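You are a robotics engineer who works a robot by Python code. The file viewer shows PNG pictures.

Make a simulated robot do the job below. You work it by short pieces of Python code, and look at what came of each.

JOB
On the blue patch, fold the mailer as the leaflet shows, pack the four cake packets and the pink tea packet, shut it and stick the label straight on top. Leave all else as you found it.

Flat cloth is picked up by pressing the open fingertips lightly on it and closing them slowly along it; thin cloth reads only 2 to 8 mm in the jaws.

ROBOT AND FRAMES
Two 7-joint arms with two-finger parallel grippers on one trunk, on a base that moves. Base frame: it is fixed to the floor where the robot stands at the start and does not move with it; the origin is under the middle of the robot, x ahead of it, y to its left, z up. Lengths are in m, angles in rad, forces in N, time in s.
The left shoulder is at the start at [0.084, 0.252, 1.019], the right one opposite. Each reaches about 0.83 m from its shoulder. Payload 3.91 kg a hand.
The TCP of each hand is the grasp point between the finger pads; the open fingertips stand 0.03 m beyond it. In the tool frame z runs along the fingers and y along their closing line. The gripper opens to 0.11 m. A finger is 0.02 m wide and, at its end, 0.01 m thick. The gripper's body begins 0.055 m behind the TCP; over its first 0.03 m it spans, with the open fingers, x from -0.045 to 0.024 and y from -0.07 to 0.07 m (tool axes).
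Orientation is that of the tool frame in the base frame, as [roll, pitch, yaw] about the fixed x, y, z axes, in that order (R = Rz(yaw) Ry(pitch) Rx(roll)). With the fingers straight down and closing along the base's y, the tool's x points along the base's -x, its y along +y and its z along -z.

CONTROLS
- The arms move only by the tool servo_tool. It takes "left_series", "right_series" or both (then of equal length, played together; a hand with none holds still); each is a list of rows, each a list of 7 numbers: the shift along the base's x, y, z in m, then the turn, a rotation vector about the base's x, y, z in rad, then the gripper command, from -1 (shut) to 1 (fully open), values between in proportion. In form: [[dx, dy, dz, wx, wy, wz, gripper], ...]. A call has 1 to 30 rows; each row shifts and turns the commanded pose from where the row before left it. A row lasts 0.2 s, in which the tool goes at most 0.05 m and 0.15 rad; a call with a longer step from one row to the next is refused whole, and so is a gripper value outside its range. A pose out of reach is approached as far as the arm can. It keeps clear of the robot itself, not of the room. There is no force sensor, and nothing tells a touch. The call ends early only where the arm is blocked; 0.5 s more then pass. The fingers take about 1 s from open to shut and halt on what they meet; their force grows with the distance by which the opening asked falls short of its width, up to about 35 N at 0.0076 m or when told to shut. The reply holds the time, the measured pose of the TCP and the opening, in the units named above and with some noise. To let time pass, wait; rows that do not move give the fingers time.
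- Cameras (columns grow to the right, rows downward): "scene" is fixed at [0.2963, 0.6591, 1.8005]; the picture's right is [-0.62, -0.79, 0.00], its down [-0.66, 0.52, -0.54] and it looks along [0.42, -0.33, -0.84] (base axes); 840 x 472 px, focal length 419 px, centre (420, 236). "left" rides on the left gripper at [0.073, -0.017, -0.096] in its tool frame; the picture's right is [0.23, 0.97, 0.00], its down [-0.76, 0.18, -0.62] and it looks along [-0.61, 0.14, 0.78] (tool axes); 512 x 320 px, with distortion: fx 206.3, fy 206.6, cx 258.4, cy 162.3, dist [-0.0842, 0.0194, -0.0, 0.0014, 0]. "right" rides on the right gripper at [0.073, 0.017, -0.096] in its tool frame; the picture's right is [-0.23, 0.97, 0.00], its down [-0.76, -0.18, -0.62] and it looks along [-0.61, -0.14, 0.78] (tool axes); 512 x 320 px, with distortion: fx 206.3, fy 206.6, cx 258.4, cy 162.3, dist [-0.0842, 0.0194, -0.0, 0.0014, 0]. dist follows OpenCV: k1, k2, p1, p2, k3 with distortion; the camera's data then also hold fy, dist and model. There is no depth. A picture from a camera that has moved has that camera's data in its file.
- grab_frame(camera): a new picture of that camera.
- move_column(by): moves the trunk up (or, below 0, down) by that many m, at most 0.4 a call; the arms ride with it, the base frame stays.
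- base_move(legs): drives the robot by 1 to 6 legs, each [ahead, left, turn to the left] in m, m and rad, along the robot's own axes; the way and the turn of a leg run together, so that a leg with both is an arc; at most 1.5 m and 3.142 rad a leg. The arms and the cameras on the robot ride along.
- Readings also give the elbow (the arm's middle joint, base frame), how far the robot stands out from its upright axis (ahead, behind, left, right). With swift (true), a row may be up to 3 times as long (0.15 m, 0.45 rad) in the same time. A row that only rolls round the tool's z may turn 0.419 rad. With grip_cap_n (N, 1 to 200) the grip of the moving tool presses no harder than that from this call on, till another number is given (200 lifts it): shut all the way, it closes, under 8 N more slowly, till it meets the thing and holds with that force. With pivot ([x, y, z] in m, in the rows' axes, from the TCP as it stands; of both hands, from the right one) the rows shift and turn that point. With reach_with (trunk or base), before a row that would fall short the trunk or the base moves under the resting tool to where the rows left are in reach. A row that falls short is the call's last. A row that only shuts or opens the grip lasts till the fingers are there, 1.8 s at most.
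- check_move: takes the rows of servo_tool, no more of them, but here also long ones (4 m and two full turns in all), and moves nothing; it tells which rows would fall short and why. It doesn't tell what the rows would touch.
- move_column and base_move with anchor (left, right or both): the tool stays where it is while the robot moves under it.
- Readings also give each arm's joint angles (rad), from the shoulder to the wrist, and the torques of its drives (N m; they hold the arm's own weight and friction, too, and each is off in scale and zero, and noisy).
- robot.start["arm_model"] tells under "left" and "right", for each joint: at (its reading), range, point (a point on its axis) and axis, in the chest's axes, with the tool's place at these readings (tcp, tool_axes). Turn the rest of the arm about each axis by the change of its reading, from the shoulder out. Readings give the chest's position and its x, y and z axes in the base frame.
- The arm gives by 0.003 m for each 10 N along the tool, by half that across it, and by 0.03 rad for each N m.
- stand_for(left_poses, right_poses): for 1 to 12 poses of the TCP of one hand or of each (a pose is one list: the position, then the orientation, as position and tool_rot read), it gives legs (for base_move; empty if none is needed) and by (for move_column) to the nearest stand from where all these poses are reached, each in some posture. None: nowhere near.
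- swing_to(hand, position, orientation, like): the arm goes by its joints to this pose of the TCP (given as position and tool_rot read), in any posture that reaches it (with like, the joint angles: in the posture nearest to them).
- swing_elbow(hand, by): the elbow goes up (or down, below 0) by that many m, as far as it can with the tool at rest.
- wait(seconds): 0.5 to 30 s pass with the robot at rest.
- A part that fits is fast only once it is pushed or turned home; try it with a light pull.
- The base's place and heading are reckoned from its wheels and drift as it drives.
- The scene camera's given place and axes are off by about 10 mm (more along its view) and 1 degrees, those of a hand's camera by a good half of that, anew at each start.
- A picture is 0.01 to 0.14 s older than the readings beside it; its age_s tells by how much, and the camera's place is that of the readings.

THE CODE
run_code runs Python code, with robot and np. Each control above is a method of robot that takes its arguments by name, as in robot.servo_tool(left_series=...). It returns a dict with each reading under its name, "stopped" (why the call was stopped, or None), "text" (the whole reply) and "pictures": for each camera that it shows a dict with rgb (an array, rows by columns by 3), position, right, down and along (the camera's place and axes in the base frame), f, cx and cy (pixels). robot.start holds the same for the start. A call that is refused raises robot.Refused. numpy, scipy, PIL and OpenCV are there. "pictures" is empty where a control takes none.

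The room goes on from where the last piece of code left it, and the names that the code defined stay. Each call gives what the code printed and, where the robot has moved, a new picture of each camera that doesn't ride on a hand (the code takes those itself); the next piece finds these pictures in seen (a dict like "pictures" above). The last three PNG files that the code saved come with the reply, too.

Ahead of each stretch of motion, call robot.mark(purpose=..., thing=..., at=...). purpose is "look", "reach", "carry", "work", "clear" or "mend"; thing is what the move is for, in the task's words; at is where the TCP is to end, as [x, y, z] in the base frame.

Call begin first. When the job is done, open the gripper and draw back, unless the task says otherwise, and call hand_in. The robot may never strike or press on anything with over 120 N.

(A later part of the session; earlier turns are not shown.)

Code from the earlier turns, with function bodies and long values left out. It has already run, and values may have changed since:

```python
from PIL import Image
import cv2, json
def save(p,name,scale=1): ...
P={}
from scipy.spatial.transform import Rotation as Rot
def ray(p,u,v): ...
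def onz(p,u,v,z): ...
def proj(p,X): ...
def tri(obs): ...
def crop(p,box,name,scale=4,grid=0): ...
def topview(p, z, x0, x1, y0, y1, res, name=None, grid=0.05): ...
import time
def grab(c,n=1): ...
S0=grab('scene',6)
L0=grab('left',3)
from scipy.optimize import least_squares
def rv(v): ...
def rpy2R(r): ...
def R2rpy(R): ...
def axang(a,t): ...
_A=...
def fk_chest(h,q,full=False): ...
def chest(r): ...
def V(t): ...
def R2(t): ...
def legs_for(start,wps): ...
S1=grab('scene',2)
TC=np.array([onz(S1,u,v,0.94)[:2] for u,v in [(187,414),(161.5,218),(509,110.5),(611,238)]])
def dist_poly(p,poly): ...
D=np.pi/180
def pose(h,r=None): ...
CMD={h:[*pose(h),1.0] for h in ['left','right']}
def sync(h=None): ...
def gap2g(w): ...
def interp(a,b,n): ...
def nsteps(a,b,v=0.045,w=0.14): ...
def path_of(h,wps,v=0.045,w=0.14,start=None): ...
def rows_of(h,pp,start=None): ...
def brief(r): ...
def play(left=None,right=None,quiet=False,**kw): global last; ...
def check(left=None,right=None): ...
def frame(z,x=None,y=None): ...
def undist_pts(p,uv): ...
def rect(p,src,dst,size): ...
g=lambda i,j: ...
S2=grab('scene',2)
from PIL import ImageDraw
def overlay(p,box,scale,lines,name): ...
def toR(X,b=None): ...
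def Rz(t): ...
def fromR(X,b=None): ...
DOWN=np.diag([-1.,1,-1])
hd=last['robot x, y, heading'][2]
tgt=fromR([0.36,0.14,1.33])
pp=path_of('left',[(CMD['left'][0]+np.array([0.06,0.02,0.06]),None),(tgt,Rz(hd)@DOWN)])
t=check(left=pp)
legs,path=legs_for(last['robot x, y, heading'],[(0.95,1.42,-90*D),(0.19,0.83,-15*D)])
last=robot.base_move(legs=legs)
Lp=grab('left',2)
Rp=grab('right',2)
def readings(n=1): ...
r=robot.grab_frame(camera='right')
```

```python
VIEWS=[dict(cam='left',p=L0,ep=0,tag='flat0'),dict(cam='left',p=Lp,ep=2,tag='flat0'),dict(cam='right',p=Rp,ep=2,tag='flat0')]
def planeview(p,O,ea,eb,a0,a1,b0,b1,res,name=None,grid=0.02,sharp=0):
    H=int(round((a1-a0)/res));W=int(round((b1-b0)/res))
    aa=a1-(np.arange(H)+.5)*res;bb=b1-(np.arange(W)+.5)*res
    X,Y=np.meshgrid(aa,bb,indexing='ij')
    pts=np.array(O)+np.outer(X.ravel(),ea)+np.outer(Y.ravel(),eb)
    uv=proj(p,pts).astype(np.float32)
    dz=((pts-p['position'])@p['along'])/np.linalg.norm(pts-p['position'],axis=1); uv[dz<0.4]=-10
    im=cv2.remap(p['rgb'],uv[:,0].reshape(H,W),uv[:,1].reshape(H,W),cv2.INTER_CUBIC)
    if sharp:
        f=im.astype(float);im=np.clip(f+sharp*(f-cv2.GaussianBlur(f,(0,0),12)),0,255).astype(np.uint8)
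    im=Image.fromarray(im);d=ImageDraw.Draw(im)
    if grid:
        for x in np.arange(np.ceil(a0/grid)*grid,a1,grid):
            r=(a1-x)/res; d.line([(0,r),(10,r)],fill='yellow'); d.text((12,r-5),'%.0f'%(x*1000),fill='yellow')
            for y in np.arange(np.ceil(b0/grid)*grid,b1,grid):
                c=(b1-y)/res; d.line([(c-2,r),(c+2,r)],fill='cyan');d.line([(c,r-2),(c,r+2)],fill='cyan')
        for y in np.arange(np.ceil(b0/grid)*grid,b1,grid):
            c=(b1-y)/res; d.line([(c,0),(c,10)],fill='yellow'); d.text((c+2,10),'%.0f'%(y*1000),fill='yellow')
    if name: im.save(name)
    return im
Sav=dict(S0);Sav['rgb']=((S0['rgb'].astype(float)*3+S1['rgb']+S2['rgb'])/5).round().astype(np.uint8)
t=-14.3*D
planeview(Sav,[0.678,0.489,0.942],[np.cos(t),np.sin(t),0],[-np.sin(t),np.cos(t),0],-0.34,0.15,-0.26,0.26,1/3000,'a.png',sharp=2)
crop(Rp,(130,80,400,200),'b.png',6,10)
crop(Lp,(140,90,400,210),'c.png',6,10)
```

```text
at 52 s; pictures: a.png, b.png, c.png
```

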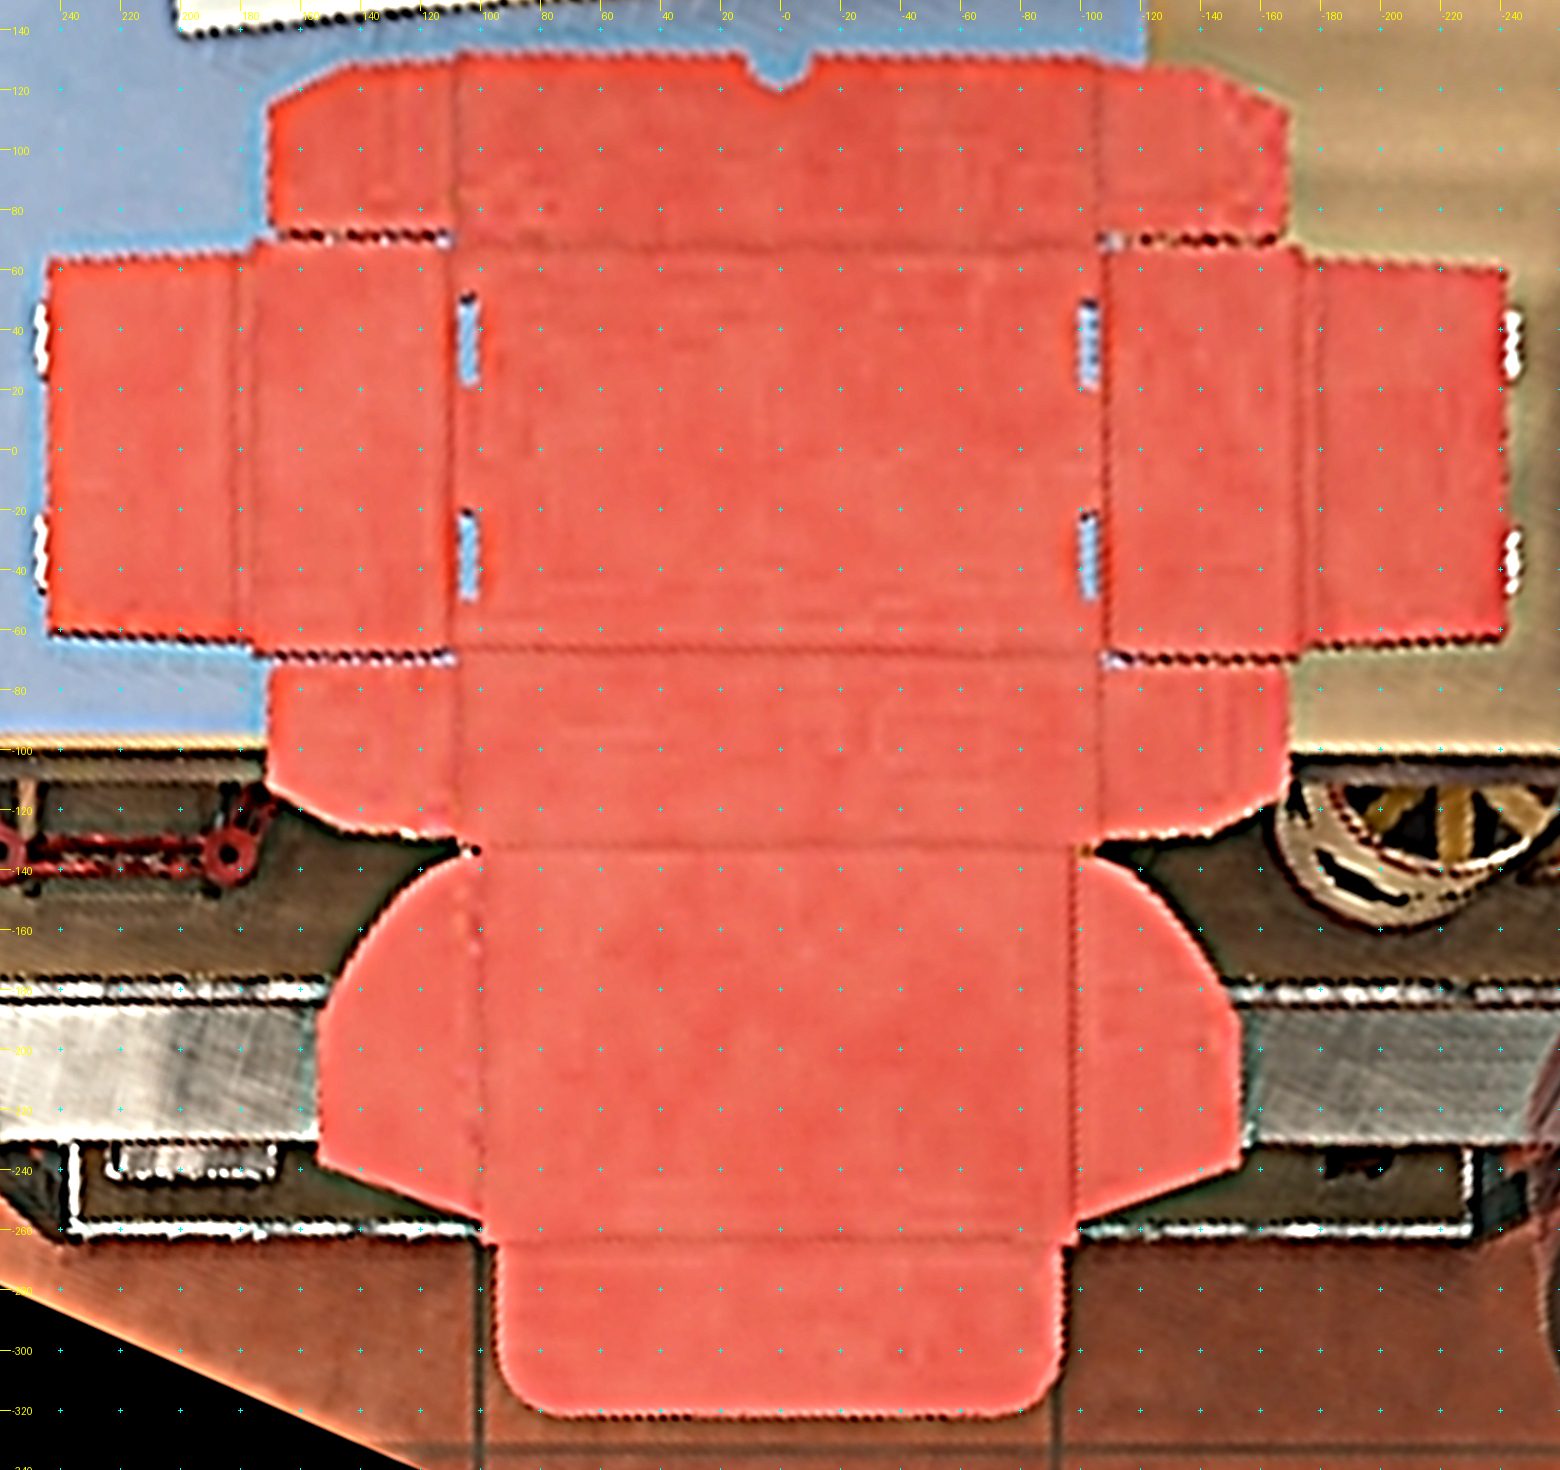

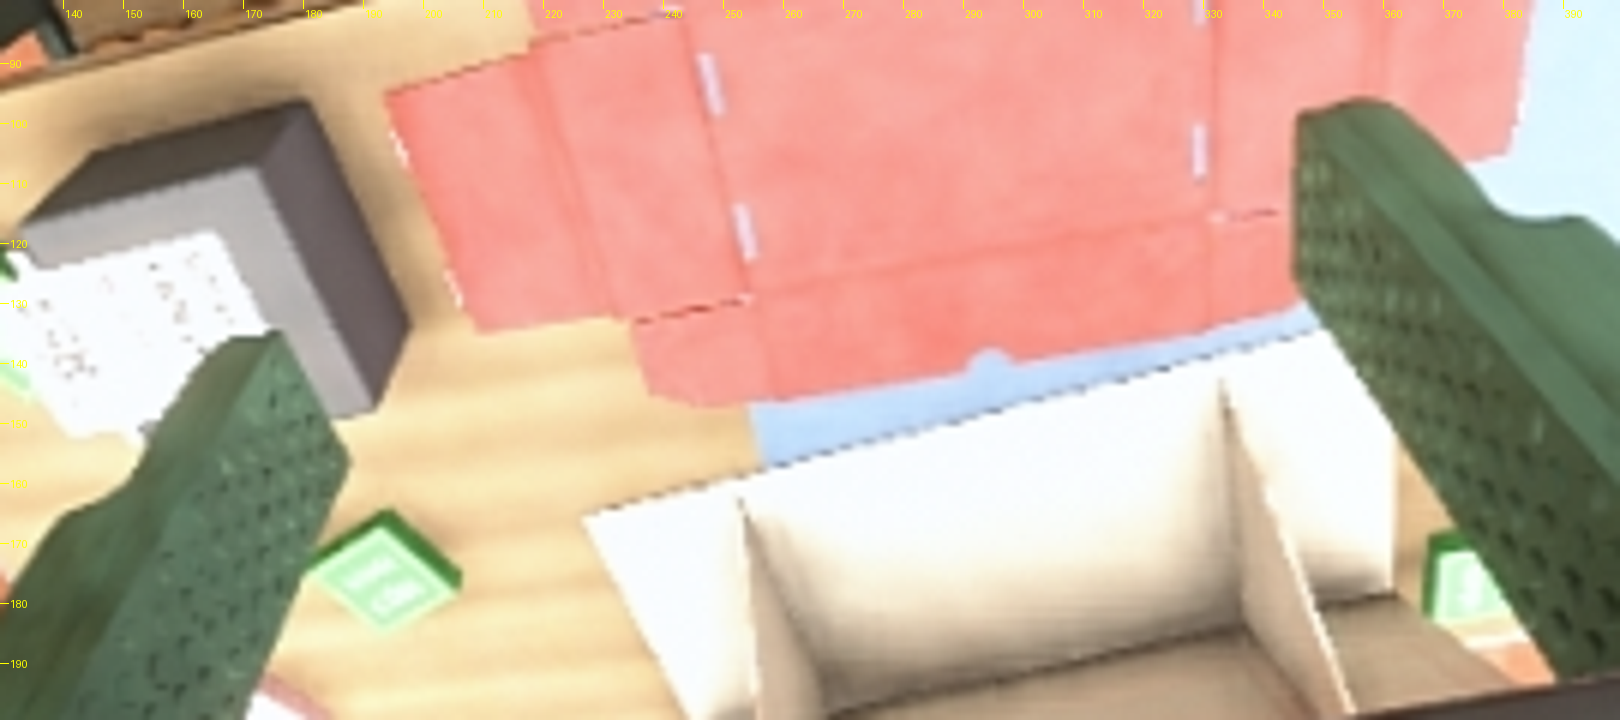

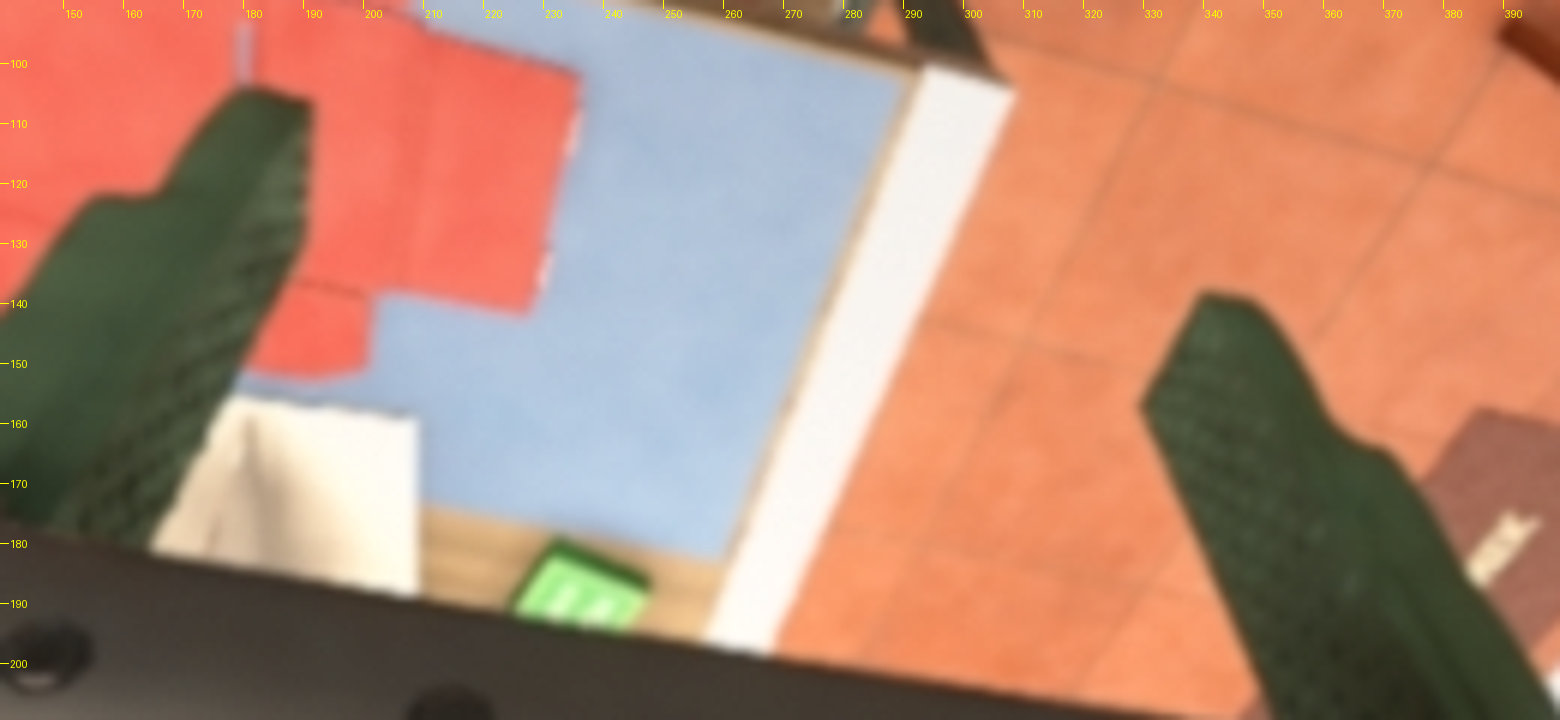

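```python
src='''
import numpy as np, cv2
from scipy.ndimage import map_coordinates, gaussian_filter1d
TH=0.002
def mk_panels():
    P={}
    def add(n,par,h,poly,free): P[n]=dict(par=par,h=None if h is None else (np.array([*h[0],0.])/1000,np.array([*h[1],0.])),poly=np.c_[np.array(poly,float)/1000,np.zeros(len(poly))],free=free)
    add('base',None,None,[(68,109),(68,-109),(-68,-109),(-68,109)],[])
    add('front','base',((68,0),(0,-1)),[(68,106.5),(131,106.5),(131,11),(123,8),(119.5,0),(123,-8),(131,-11),(131,-106.5),(68,-106.5)],[1,6])
    add('back','base',((-68,0),(0,1)),[(-68,106.5),(-132.5,106.5),(-132.5,-106.5),(-68,-106.5)],[])
    add('lid','back',((-132.5,0),(0,1)),[(-132.5,98.5),(-263.5,98.5),(-263.5,-98.5),(-132.5,-98.5)],[])
    add('tuck','lid',((-263.5,0),(0,1)),[(-263.5,94.5),(-303,94.5),(-316.5,89),(-322,76),(-322,-76),(-316.5,-89),(-303,-94.5),(-263.5,-94.5)],[0,3,6])
    for s,k in [(1,'L'),(-1,'R')]:
        m=lambda pts:[(a,s*b) for a,b in pts]
        add('ft'+k,'front',((0,s*106.5),(s,0)),m([(72,106.5),(129,106.5),(127.5,143),(113,170),(72,170)]),[1,2,3,4])
        add('bt'+k,'back',((0,s*106.5),(s,0)),m([(-72,106.5),(-129,106.5),(-127.5,143),(-113,170),(-72,170)]),[1,2,3,4])
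        add('ear'+k,'lid',((0,s*98.5),(s,0)),m([(-134,98.5),(-143,118),(-155,133),(-171,145),(-191,154),(-238,154),(-257,98.5)]),[1,2,3,4,5])
        add('out'+k,'base',((0,s*109),(s,0)),m([(68,109),(68,174.5),(-68,174.5),(-68,109)]),[0,2])
        add('sp'+k,'out'+k,((0,s*174.5),(s,0)),m([(65,174.5),(65,180.5),(-65,180.5),(-65,174.5)]),[])
        add('in'+k,'sp'+k,((0,s*180.5),(s,0)),m([(65,180.5),(61.5,243),(-61.5,243),(-65,180.5)]),[0,1,2])
    return P
PAN=mk_panels()
'''
exec(src)
def panel_T(st):
    """st: x,y,z(table),yaw, optional roll/pitch, angles in degrees by panel name"""
    R0=Rz(st['yaw'])@rv([st.get('roll',0),st.get('pitch',0),0]);T={}
    for n,P in PAN.items():
        if P['par'] is None: T[n]=(R0,np.array([st['x'],st['y'],st['z']+TH/2]))
        else:
            Rp_,tp=T[P['par']];h,ax=P['h'];Rh=axang(ax,st.get(n,0)*D)
            T[n]=(Rp_@Rh,Rp_@(h-Rh@h)+tp)
    return T
def panel_pts(st):
    T=panel_T(st)
    return {n:P['poly']@T[n][0].T+T[n][1] for n,P in PAN.items()}
def model_lines(st,col='cyan'):
    return [(np.r_[v,v[:1]],col) for v in panel_pts(st).values()]
NOM={'left':(np.array([0.073,-0.017,-0.096]),),'right':(np.array([0.073,0.017,-0.096]),)}
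# nominal camera axes in the tool frame, from the first pictures
for h in ['left','right']:
    p=P[h] if False else None
def cam_axes(p): return np.c_[p['right'],p['down'],p['along']]
for h,p in [('left',Lp),('right',Rp)]:
    tp,tR=pose(h);print(h,tR.T@(p['position']-tp),'\n',tR.T@cam_axes(p))
```

```text
left [ 0.0729 -0.0175 -0.098 ] 
 [[ 0.2246 -0.7627 -0.6064]
 [ 0.9745  0.175   0.1407]
 [-0.0011 -0.6225  0.7825]]
right [ 0.072   0.0171 -0.0966] 
 [[-0.226  -0.7623 -0.6065]
 [ 0.9741 -0.1767 -0.1411]
 [ 0.0004 -0.6225  0.7825]]
at 52 s; pictures: none, as the robot has not moved
```

```python
def orth(M):
    U,_,Vt=np.linalg.svd(M);return U@Vt
CAX={}
for h,s in [('left',1),('right',-1)]:
    al_=np.array([-0.6068,0.1415*s,0.7822]);al_/=np.linalg.norm(al_);rt=np.array([0.1415*s,0.6068,0]);rt/=np.linalg.norm(rt)
    CAX[h]=np.c_[rt,np.cross(al_,rt),al_]
CAMP={'left':np.array([0.0728,-0.0172,-0.0962]),'right':np.array([0.0728,0.0172,-0.0962])}
def grab(c,n=3):
    ps=[robot.grab_frame(camera=c)['pictures'][c] for i in range(n)]
    p=dict(ps[-1]); p['rgb']=np.mean([q['rgb'].astype(float) for q in ps],0).round().astype(np.uint8)
    p['position']=np.mean([q['position'] for q in ps],0)
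    C=orth(np.mean([cam_axes(q) for q in ps],0));p['right'],p['down'],p['along']=C.T
    p['cam']=c;p['gap']=last[c+'_finger_gap'] if c!='scene' else 0
    return p
def tool_of(p):
    h=p['cam'];R_=cam_axes(p)@CAX[h].T
    return p['position']-R_@CAMP[h],R_
CAL={'left':np.zeros(6),'right':np.zeros(6),'scene':np.zeros(6)}
def cor(p,cal=None,off=None):
    cal=CAL[p['cam']] if cal is None else cal
    q=dict(p);C=cam_axes(p);pos=p['position']+C@cal[:3];C=C@rv(cal[3:])
    if off is not None:
        Rr=Rz(off[2]);pos=Rr@(pos-[0.68,0.5,0])+[0.68+off[0],0.5+off[1],0];C=Rr@C
    q['position']=pos;q['right'],q['down'],q['along']=C.T
    return q
def toolcam(h,cal=None):
    p=dict(cam=h,position=CAMP[h],right=CAX[h][:,0],down=CAX[h][:,1],along=CAX[h][:,2],f=206.3,fy=206.6,cx=258.4,cy=162.3,dist=np.array([-0.0842,0.0194,0,0.0014,0]))
    return cor(p,cal)
TIPOBS={'right':[((1,-1),0.11,(175.5,134.5)),((-1,-1),0.11,(187.7,156.5)),((1,1),0.11,(345.5,98.7)),((-1,1),0.11,(345,126.5))],
 'left':[((1,-1),0.11,(191.5,106.3)),((-1,-1),0.11,(190.3,130)),((1,1),0.11,(339.7,138)),((-1,1),0.11,(329.3,157.3))]}
for h in TIPOBS:
    for (sx,sy),g,uv in TIPOBS[h]: print(h,proj(toolcam(h),[0.01*sx,sy*g/2,0.03])[0],uv)
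t0=time.time();Lp=grab('left',4);Rp=grab('right',4);print(time.time()-t0)
print(tool_of(Lp)[0],CMD['left'][0],tool_of(Rp)[0],CMD['right'][0])
```

```text
right [180.9063 137.4075] (175.5, 134.5)
right [192.3041 158.786 ] (187.7, 156.5)
right [337.2163 104.3847] (345.5, 98.7)
right [337.3108 130.6727] (345, 126.5)
left [179.8923 104.513 ] (191.5, 106.3)
left [179.763  130.7422] (190.3, 130)
left [336.1541 137.3536] (339.7, 138)
left [324.6775 158.7795] (329.3, 157.3)
3.7575745582580566
[0.5521 0.8328 1.3295] [0.5523 0.8332 1.3278] [0.5199 0.5127 1.3654] [0.5192 0.5129 1.365 ]
at 52 s; pictures: none, as the robot has not moved
```

```python
def redness(rgb):
    f=rgb.astype(np.float32);return f[...,0]-2*f[...,1]+f[...,2]
def hand_boxes(gap):
    g=gap/2;B=[]
    for s in [-1,1]:
        B.append(((-0.01,0.01),sorted((s*g,s*(g+0.010))),(0.008,0.03)))
        B.append(((-0.01,0.01),sorted((s*g,s*(g+0.015))),(-0.042,0.008)))
        B.append(((-0.012,0.012),sorted((s*(g-0.003),s*(g+0.018))),(-0.06,-0.04)))
    B.append(((-0.045,0.024),(-0.07,0.07),(-0.115,-0.055)))
    return B
def box_corners(b): return np.array([[x,y,z] for x in b[0] for y in b[1] for z in b[2]])
def self_mask(p,dil=5):
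    m=np.zeros(p['rgb'].shape[:2],np.uint8)
    if p['cam']=='scene': return m
    tc=toolcam(p['cam'])
    for b in hand_boxes(p['gap'])[:-1]:
        cv2.fillConvexPoly(m,cv2.convexHull(proj(tc,box_corners(b)).round().astype(np.int32)),1)
    poly={'left':[(134,174),(412,216),(444,265),(480,320),(30,320),(98,226)],'right':[(84,233),(460,180),(512,232),(512,320),(30,320),(38,302)]}[p['cam']]
    cv2.fillPoly(m,[np.array(poly,np.int32)],1)
    return cv2.dilate(m,np.ones((2*dil+1,2*dil+1),np.uint8))
def edge_samples(step=0.005,names=None,margin=0.004):
    out=[]
    for n,Pn in PAN.items():
        if names and n not in names: continue
        V_=Pn['poly'];c=V_.mean(0)
        for i in Pn['free']:
            a,b=V_[i],V_[(i+1)%len(V_)];Ln=np.linalg.norm(b-a);tt=(b-a)/Ln;nn=np.array([tt[1],-tt[0],0])
            if nn@(a-c)<0: nn=-nn
            for s in np.arange(margin,Ln-margin+1e-6,step):
                X=a+tt*s
                if n[:2]=='in' and i==1 and 0.02<abs(X[0])<0.051: continue
                out.append((n,i,X,tt,nn))
    return out
def find_edges(p,pc,st,samples,rng=4,mask=None,minstr=10,chan=None):
    T=panel_T(st);img=redness(p['rgb']) if chan is None else chan;obs=[]
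    if mask is None: mask=self_mask(p)
    Hh,Ww=img.shape
    for n,i,X,tt,nn in samples:
        R_,t_=T[n];Xw=R_@X+t_
        if (Xw-pc['position'])@pc['along']<0.5*np.linalg.norm(Xw-pc['position']): continue
        uv=proj(pc,[Xw,Xw+R_@tt*1e-3,Xw+R_@nn*1e-3]);u=uv[0];d=uv[1]-u;d/=np.linalg.norm(d);m=np.array([d[1],-d[0]])
        if m@(uv[2]-u)<0: m=-m
        if not(rng+3<u[0]<Ww-rng-4 and rng+3<u[1]<Hh-rng-4) or mask[int(u[1]),int(u[0])]: continue
        ss=np.arange(-rng-2,rng+2.01,0.25)
        pr=np.mean([map_coordinates(img,[(u[1]+k*d[1]+ss*m[1]),(u[0]+k*d[0]+ss*m[0])],order=1) for k in (-1,0,1)],0)
        gr=-gaussian_filter1d(pr,3,order=1)*4;j=8+np.argmax(gr[8:-8])
        if gr[j]<minstr or j in (8,len(ss)-9): continue
        sub=0.5*(gr[j-1]-gr[j+1])/(gr[j-1]-2*gr[j]+gr[j+1]-1e-9)
        obs.append((n,i,X,nn,u+m*(ss[j]+0.25*sub),m))
    return obs
FLAT_SKIP={('ftL',4),('ftR',4),('btL',4),('btR',4),('outL',0),('outL',2),('outR',0),('outR',2)}
SMP=[s for s in edge_samples() if (s[0],s[1]) not in FLAT_SKIP]
L0['cam']='left';L0['gap']=0.11;Sav['cam']='scene'
VIEWS=[dict(p=Sav,ep=0,st='flat0'),dict(p=L0,ep=0,st='flat0'),dict(p=Lp,ep=1,st='flat0'),dict(p=Rp,ep=1,st='flat0')]
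# first the mounts from the fingertips alone
for h in TIPOBS:
    f=lambda c:np.r_[np.concatenate([proj(toolcam(h,c),[0.01*sx,sy*g/2,0.03])[0]-uv for (sx,sy),g,uv in TIPOBS[h]])/0.7,c[:3]/0.006,c[3:]/0.01]
    s=least_squares(f,np.zeros(6));CAL[h]=s.x;print(h,s.x,s.fun[:8])
for V_ in VIEWS[2:]:
    pc=cor(V_['p'])
    print([onz(pc,*uv,0.942) for uv in ({'left':[(236.3,101.8),(227.5,142),(34.5,55.5)],'right':[(388.5,57.5),(380.7,105),(193.7,94.7)]}[pc['cam']])])
```

```text
right [-0.0007  0.0003  0.0112 -0.004   0.0014 -0.0025] [-0.0221 -0.7881  0.5515  0.9327 -0.0944 -0.8064 -0.3807  0.8105]
left [-0.0049  0.0006 -0.0067 -0.0022 -0.0031 -0.0019] [-0.0865 -0.8486  0.228   1.0139  0.5011 -0.8922 -0.7615  0.8519]
[array([0.6758, 0.7773, 0.942 ]), array([0.7952, 0.7486, 0.942 ]), array([0.568 , 0.3145, 0.942 ])]
[array([0.6718, 0.7751, 0.942 ]), array([0.7881, 0.7463, 0.942 ]), array([0.5612, 0.3102, 0.942 ])]
at 52 s; pictures: none, as the robot has not moved
```

```python
STATES={'flat0':dict(x=0.672,y=0.527,z=0.940,yaw=-13*D)}
GLOB=dict(scale=1.0,tipz=0.03,tipw=0.0105,z=0.940,grow=0.0)
OFFS={0:np.array([0.,0.04,0.02]),1:np.zeros(3)}   # odometry epoch -> present frame
PAN0={n:dict(Pn) for n,Pn in PAN.items()}
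def set_scale(s):
    for n,Pn in PAN0.items():
        PAN[n]['poly']=Pn['poly']*s
        if Pn['h'] is not None: PAN[n]['h']=(Pn['h'][0]*s,Pn['h'][1])
def bundle(views,free_st,cur_ep,rng=4,iters=2,verbose=True):
    eps=sorted({v['ep'] for v in views}-{cur_ep})
    keys=[(s,k) for s in free_st for k in free_st[s]]
    for it in range(iters):
        set_scale(GLOB['scale'])
        for v in views:
            if v.get('fixed') and 'obs' in v: continue
            st=dict(STATES[v['st']],z=GLOB['z'])
            smp=[s for s in edge_samples(names=v.get('names')) if (s[0],s[1]) not in v.get('skip',FLAT_SKIP)]
            ob=find_edges(v['p'],cor(v['p'],None,OFFS[v['ep']]),st,smp,rng if it==0 else 2,mask=v.get('mask'))
            v['obs']=dict(n=[o[0] for o in ob],X=np.array([o[2] for o in ob])/GLOB['scale'],nn=np.array([o[3] for o in ob]),uv=np.array([o[4] for o in ob]),m=np.array([o[5] for o in ob]))
        gk=list(GLOB)
        x0=np.r_[CAL['left'],CAL['right'],CAL['scene'],[GLOB[k] for k in gk],np.concatenate([OFFS[e] for e in eps]) if eps else [],[STATES[s].get(k,0) for s,k in keys],np.zeros(6*len(views))]
        def unpack(x):
            cal={'left':x[:6],'right':x[6:12],'scene':x[12:18]};i=18
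            gl=dict(zip(gk,x[i:i+len(gk)]));i+=len(gk)
            of={cur_ep:np.zeros(3)}
            for e in eps: of[e]=x[i:i+3];i+=3
            sts={s:dict(STATES[s]) for s in STATES}
            for s,k in keys: sts[s][k]=x[i];i+=1
            return cal,gl,of,sts,x[i:].reshape(-1,6)
        def res(x,split=False):
            cal,gl,of,sts,dv=unpack(x);set_scale(gl['scale']);rr=[]
            for v,d6 in zip(views,dv):
                o=v['obs'];p=v['p']
                if not len(o['n']): rr.append(np.zeros(0));continue
                T=panel_T(dict(sts[v['st']],z=gl['z']));pc=cor(p,cal[p['cam']]+d6,of[v['ep']])
                Rm=np.array([T[n][0] for n in o['n']]);tm=np.array([T[n][1] for n in o['n']])
                Xw=np.einsum('nij,nj->ni',Rm,o['X']*gl['scale']+o['nn']*gl['grow'])+tm
                # the silhouette of a thick edge lies half a thickness off the mid-plane
                a_=proj(pc,Xw+Rm[:,:,2]*TH/2);b_=proj(pc,Xw-Rm[:,:,2]*TH/2)
                e=np.maximum(((a_-o['uv'])*o['m']).sum(1),((b_-o['uv'])*o['m']).sum(1))
                rr.append(e)
            if split: return rr
            e=np.concatenate(rr)/0.5;e=np.sign(e)*np.sqrt(2*np.log1p(e*e/2))*0.5
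            tip=np.concatenate([proj(toolcam(h,cal[h]),[gl['tipw']*sx,sy*g/2,gl['tipz']])[0]-uv for h in TIPOBS for (sx,sy),g,uv in TIPOBS[h]])/0.5
            pri=np.r_[cal['left'][:3]/0.007,cal['left'][3:]/0.01,cal['right'][:3]/0.007,cal['right'][3:]/0.01,cal['scene'][:3]/0.015,cal['scene'][3:]/0.017,(gl['tipz']-0.03)/0.0007,(gl['tipw']-0.01)/0.001,gl['grow']/0.001]
            pv=np.concatenate([np.r_[d6[:3]/(0.0004 if v['p']['cam']!='scene' else 1e-5),d6[3:]/(0.0012 if v['p']['cam']!='scene' else 1e-5)] for v,d6 in zip(views,dv)])
            return np.r_[e,tip,pri,pv]
        s=least_squares(res,x0,x_scale='jac',max_nfev=25)
        cal,gl,of,sts,dv=unpack(s.x);CAL.update(cal);GLOB.update(gl);OFFS.update(of);STATES.update(sts);set_scale(gl['scale'])
    if verbose:
        sd=np.sqrt(np.diag(np.linalg.pinv(s.jac.T@s.jac)))
        print('rms',[(len(e),round(float(np.median(np.abs(e))),2)) for e in res(s.x,True) if len(e)]);set_scale(gl['scale'])
        for k in CAL: print(k,CAL[k])
        print({k:round(float(v),4) for k,v in GLOB.items()},'sd',sd[18:18+len(gk)],OFFS)
        i=18+len(gk)+3*len(eps)
        for j,(sn,k) in enumerate(keys): print(sn,k,round(float(STATES[sn][k]),4),'+-',round(float(sd[i+j]),4))
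def show(p,st,name,box=None,scale=3,off=None,extra=[]):
    box=box or (0,0,p['rgb'].shape[1],p['rgb'].shape[0])
    return overlay(cor(p,None,off),box,scale,(model_lines(dict(st,z=st.get('zz',GLOB['z']))) if st else [])+list(extra),name)
# start guess for the first epoch: blank at (0.678,0.489), yaw -14.3
STATES['flat0'].update(x=0.6745,y=0.531,yaw=-13*D)
OFFS[0]=np.array([-0.0035,0.042,1.3*D])
show(Rp,STATES['flat0'],'a.png');show(L0,STATES['flat0'],'b.png',off=OFFS[0])
bundle(VIEWS,{'flat0':['x','y','yaw']},1,rng=6,iters=3)
show(Rp,STATES['flat0'],'a.png');show(L0,STATES['flat0'],'b.png',off=OFFS[0]);show(Lp,STATES['flat0'],'c.png')
```

```text
rms [(273, 0.12), (51, 0.15), (171, 0.13), (161, 0.14)]
left [-0.0047  0.0018 -0.0066  0.0057 -0.0046 -0.0021]
right [-0.0008 -0.      0.0115 -0.0063  0.0015 -0.0009]
scene [-0.0182 -0.0039  0.014   0.0037  0.0114 -0.0027]
{'scale': 0.9938, 'tipz': 0.03, 'tipw': 0.0095, 'z': 0.9382, 'grow': -0.0001} sd [0.0065 0.0007 0.0001 0.0033 0.0002] {0: array([-0.0131,  0.0404,  0.0202]), 1: array([0., 0., 0.])}
flat0 x 0.6783 +- 0.0018
flat0 y 0.5281 +- 0.002
flat0 yaw -0.2323 +- 0.0026
at 52 s; pictures: a.png, b.png, c.png
```

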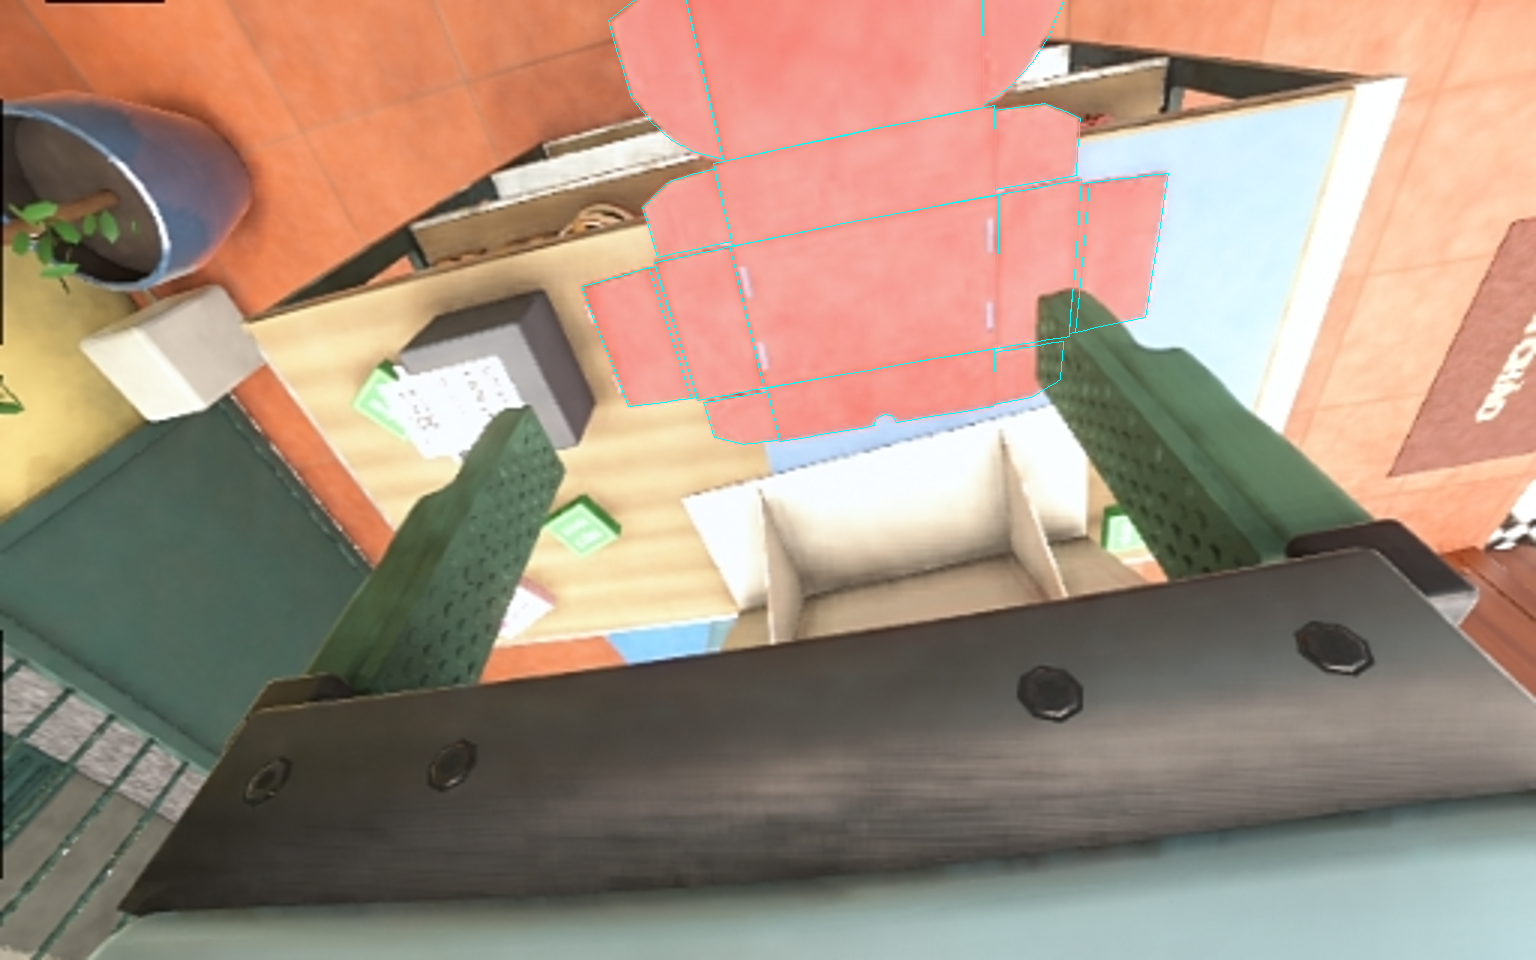

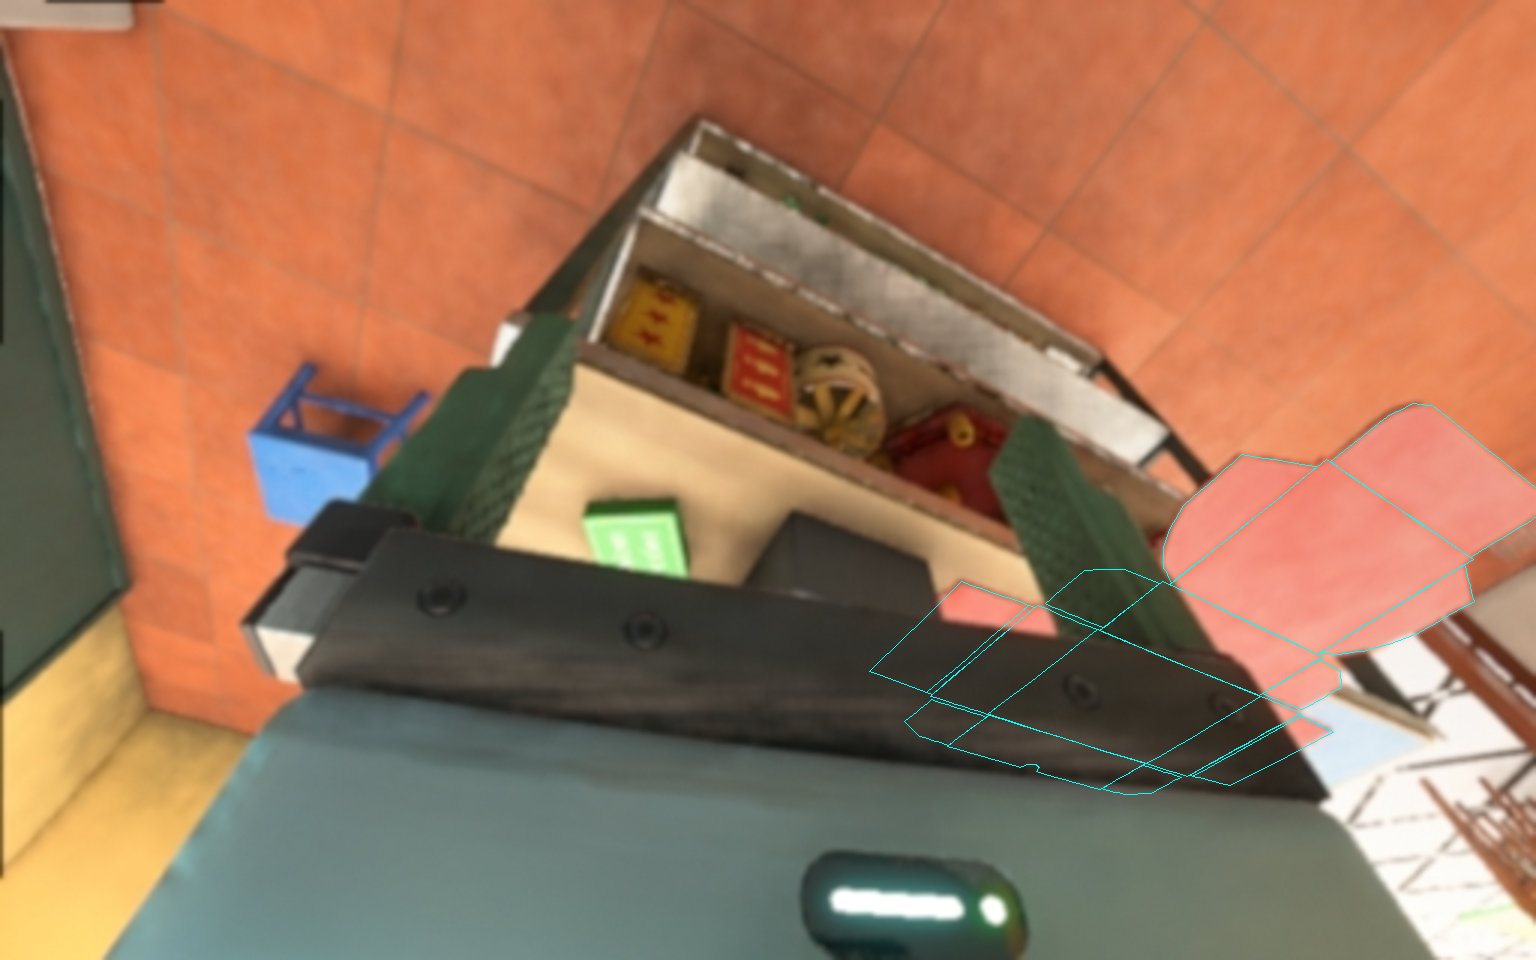

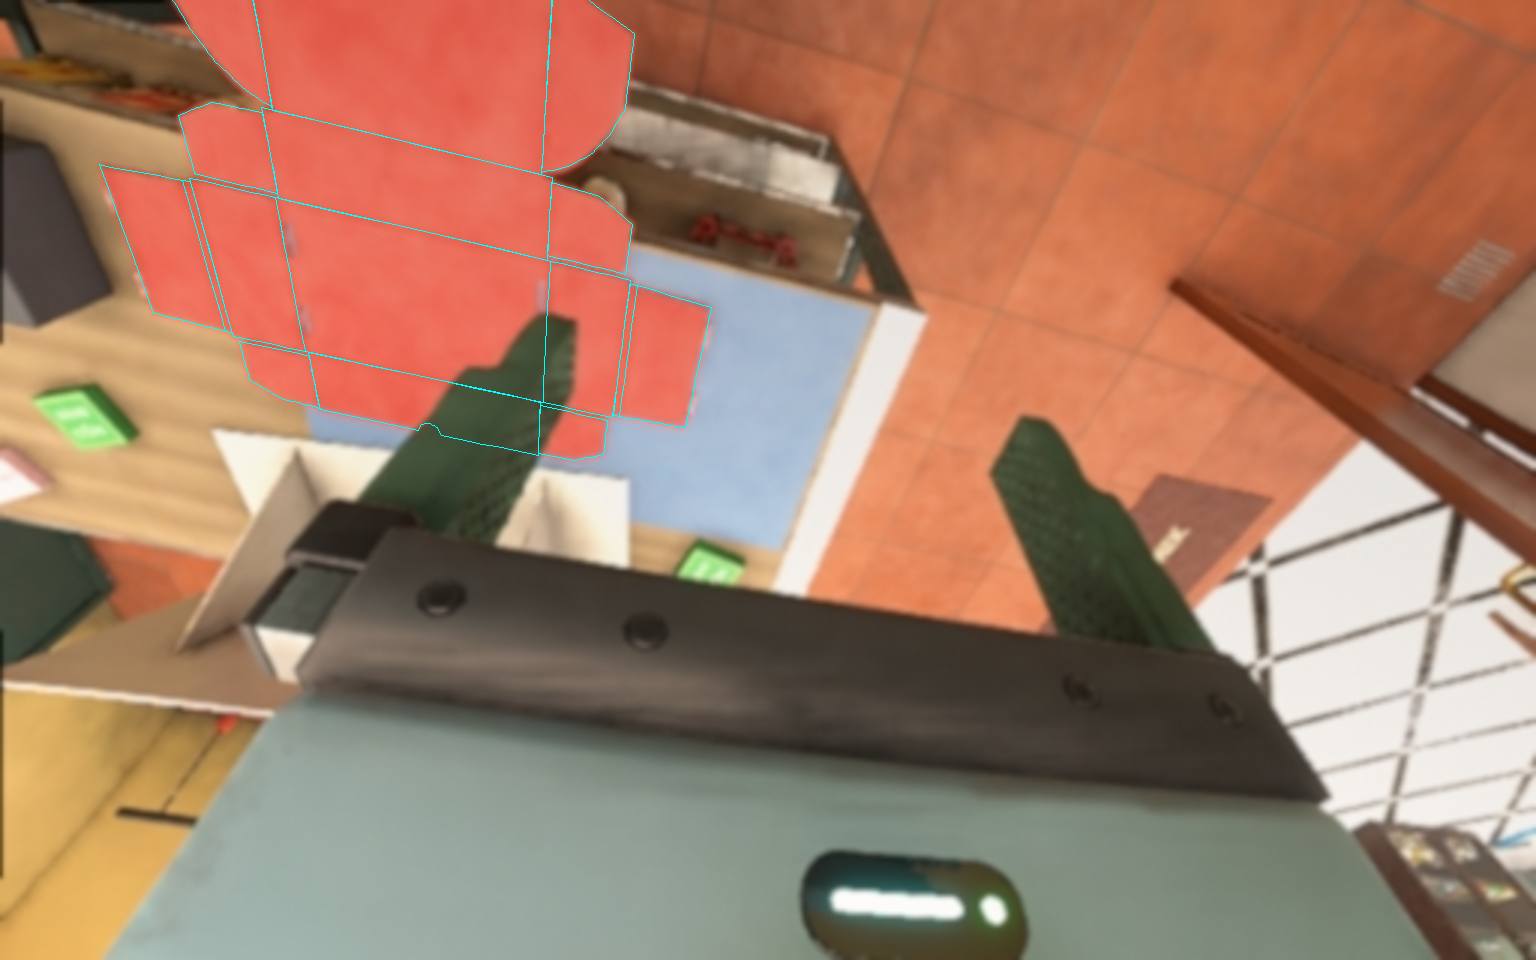

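```python
F0=dict(STATES['flat0'])
def axes(st): 
    t=st['yaw'];return np.array([st['x'],st['y'],GLOB['z']]),np.array([np.cos(t),np.sin(t),0]),np.array([-np.sin(t),np.cos(t),0])
def W(st,a,b,z=0):
    O,ea,eb=axes(st);return O+a*ea+b*eb+np.array([0,0,z])
def toM(st,X):
    O,ea,eb=axes(st);d=np.array(X)-O;return np.array([d@ea,d@eb,d[2]])
Sc=cor(Sav,None,OFFS[0]);Sc1=cor(dict(S2,cam='scene'),None,OFFS[0])
planeview(Sc1,*axes(F0),-0.2,0.5,-0.62,0.48,1/1400,'a.png',grid=0.05)
planeview(Sc1,W(F0,0,0,0.022),*axes(F0)[1:],-0.2,0.5,-0.62,0.48,1/1400,'b.png',grid=0.05)
b=last['robot x, y, heading'];print(toM(F0,[b[0],b[1],0]),(b[2]-F0['yaw'])/D, toM(F0,Sc['position']))
for uv in [(223,181.5),(425,104.5)]:
    for z in [1.19,1.2,1.21]: print(toM(F0,onz(Sc,*uv,z)))
```

```text
[-0.5509  0.1209 -0.9382] 1.5653116605827682 [-0.408   0.0799  0.8525]
[0.1944 0.203  0.2518]
[0.1844 0.2009 0.2618]
[0.1743 0.1989 0.2718]
[ 0.24   -0.2266  0.2518]
[ 0.2292 -0.2215  0.2618]
[ 0.2185 -0.2164  0.2718]
at 52 s; pictures: a.png, b.png
```

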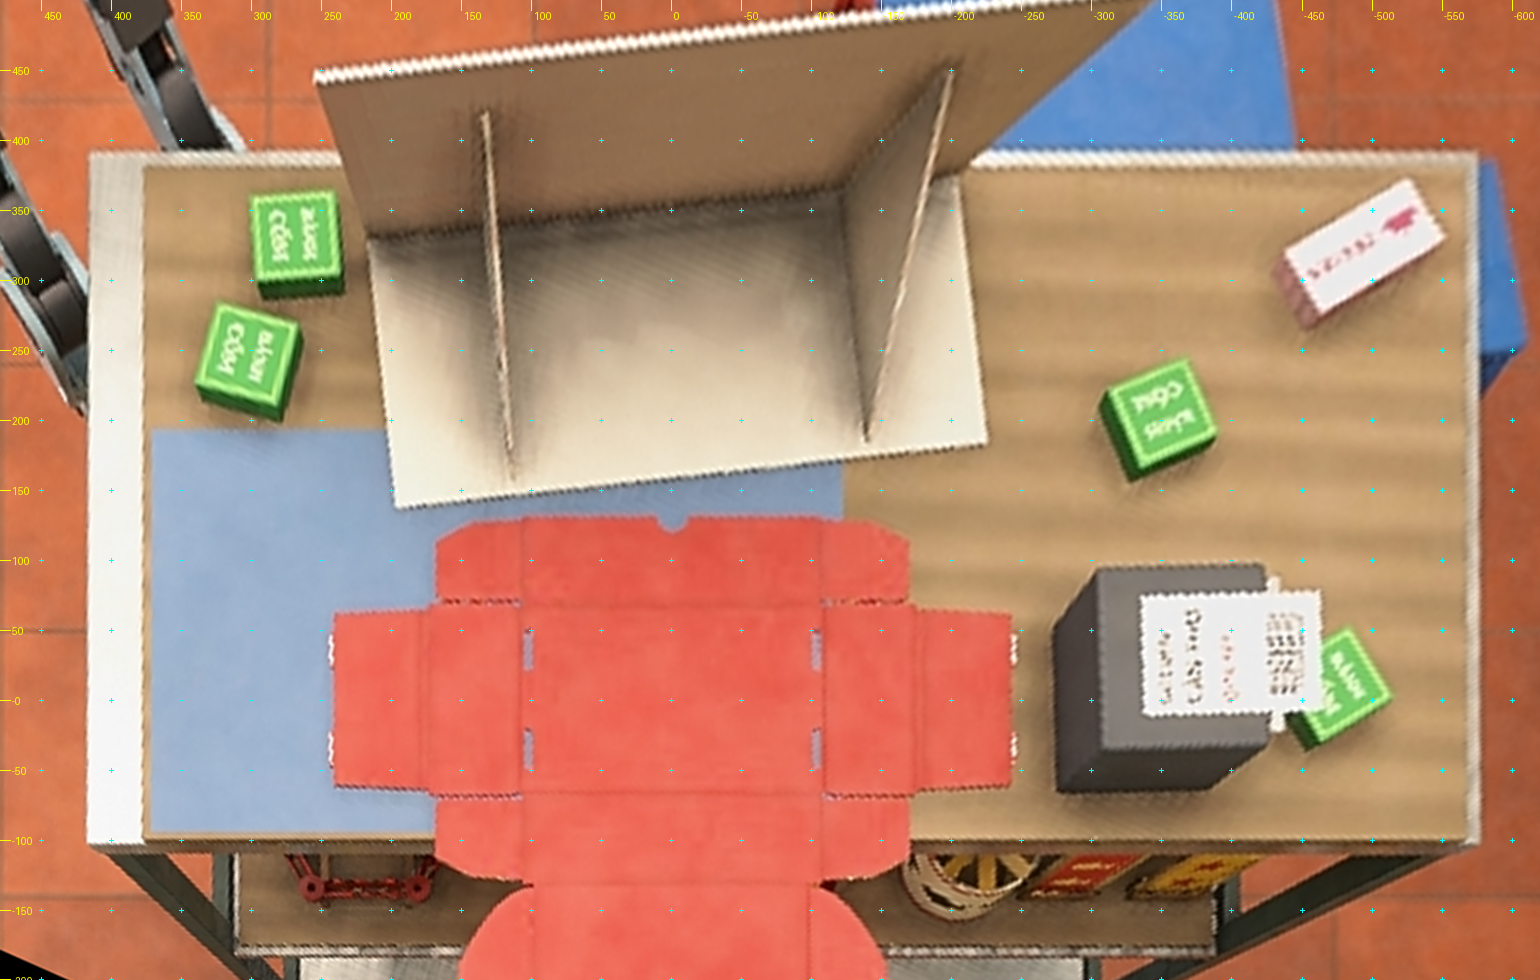

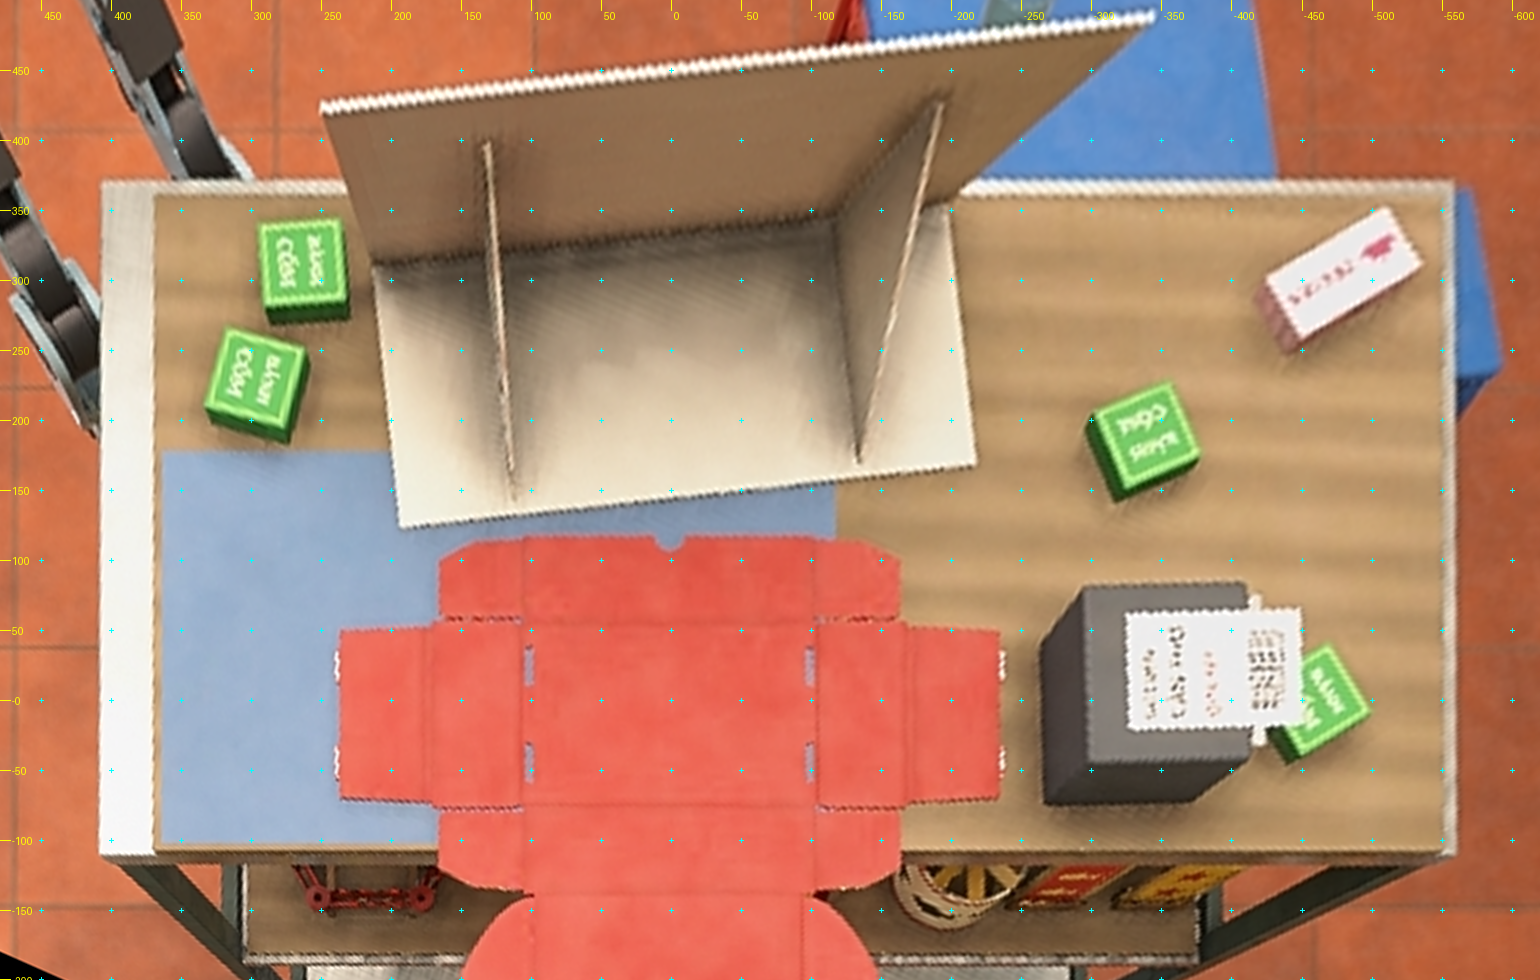

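```python
def ik_step(h,q,p,R_,c,C,iters=30):
    A=_A[h];pt=C.T@(p-c);Rt=C.T@R_;q=np.array(q,float)
    for it in range(iters):
        pf,Rf,pts,axs=fk_chest(h,q,True)
        e=np.r_[pt-pf,0.3*Rot.from_matrix(Rt@Rf.T).as_rotvec()]
        if np.linalg.norm(e)<2e-4: break
        J=np.r_[np.cross(axs,pf-pts).T,0.3*axs.T]
        w=np.ones(7)
        for k in range(3):
            dq=w*(J.T@np.linalg.solve((J*w)@J.T+1e-4*np.eye(6),e))
            bad=((q+dq<A['rng'][:,0])|(q+dq>A['rng'][:,1]))&(w>0.5)
            if not bad.any(): break
            w[bad]=1e-4
        q=np.clip(q+dq*min(1,0.3/np.abs(dq).max()),A['rng'][:,0],A['rng'][:,1])
    return q,np.linalg.norm(e)
def arm_pts(h,q,c,C):
    pts=fk_chest(h,q,True)[2]@C.T+c
    return pts[1],pts[3],pts[5]
def sd_box(X,b):
    lo=np.array([k[0] for k in b]);hi=np.array([k[1] for k in b]);d=np.maximum(lo-X,X-hi)
    return np.linalg.norm(np.maximum(d,0),axis=1)+np.minimum(d.max(1),0)
def sd_cap(X,a,b,r):
    t=np.clip((X-a)@(b-a)/((b-a)@(b-a)+1e-12),0,1);return np.linalg.norm(X-a-t[:,None]*(b-a),axis=1)-r
def quad_pts(a,b,c,d,st=0.008):
    a,b,c,d=map(np.array,(a,b,c,d));n=int(np.linalg.norm(b-a)/st)+2;m=int(np.linalg.norm(d-a)/st)+2
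    s,t=np.meshgrid(np.linspace(0,1,n),np.linspace(0,1,m));s=s.ravel()[:,None];t=t.ravel()[:,None]
    return (a*(1-s)+b*s)*(1-t)+(d*(1-s)+c*s)*t
def env_pts():
    w=lambda a,b,z=0:W(F0,a/1000,b/1000,z/1000)
    E={}
    E['table']=np.r_[quad_pts(w(-99,415),w(-99,-575),w(390,-575),w(390,415),0.01),quad_pts(w(-100,415),w(-100,-575),w(-100,-575,-60),w(-100,415,-60),0.01),quad_pts(w(-100,415),w(390,415),w(390,415,-60),w(-100,415,-60),0.01)]
    E['stand']=np.r_[quad_pts(w(137,198,2),w(184,-226,2),w(376,-205,2),w(330,217,2)),quad_pts(w(330,217),w(376,-205),w(229,-221,262),w(184,201,262)),quad_pts(w(157,113),w(340,128),w(222,118,210),w(222,118,210)),quad_pts(w(183,-140),w(366,-122),w(248,-135,210),w(248,-135,210))]
    E['printer']=np.r_[quad_pts(w(-66,-274,70),w(55,-274,70),w(55,-420,70),w(-66,-420,70)),quad_pts(w(-66,-274),w(55,-274),w(55,-274,70),w(-66,-274,70)),quad_pts(w(-66,-382),w(55,-382),w(55,-382,70),w(-66,-382,70))]
    return E
ENV=env_pts()
from matplotlib.path import Path as MPath
```

```text
Traceback (most recent call last):
  File "code27", line 37, in <module>
    from matplotlib.path import Path as MPath
ModuleNotFoundError: No module named 'matplotlib'
at 52 s; pictures: none, as the robot has not moved
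```

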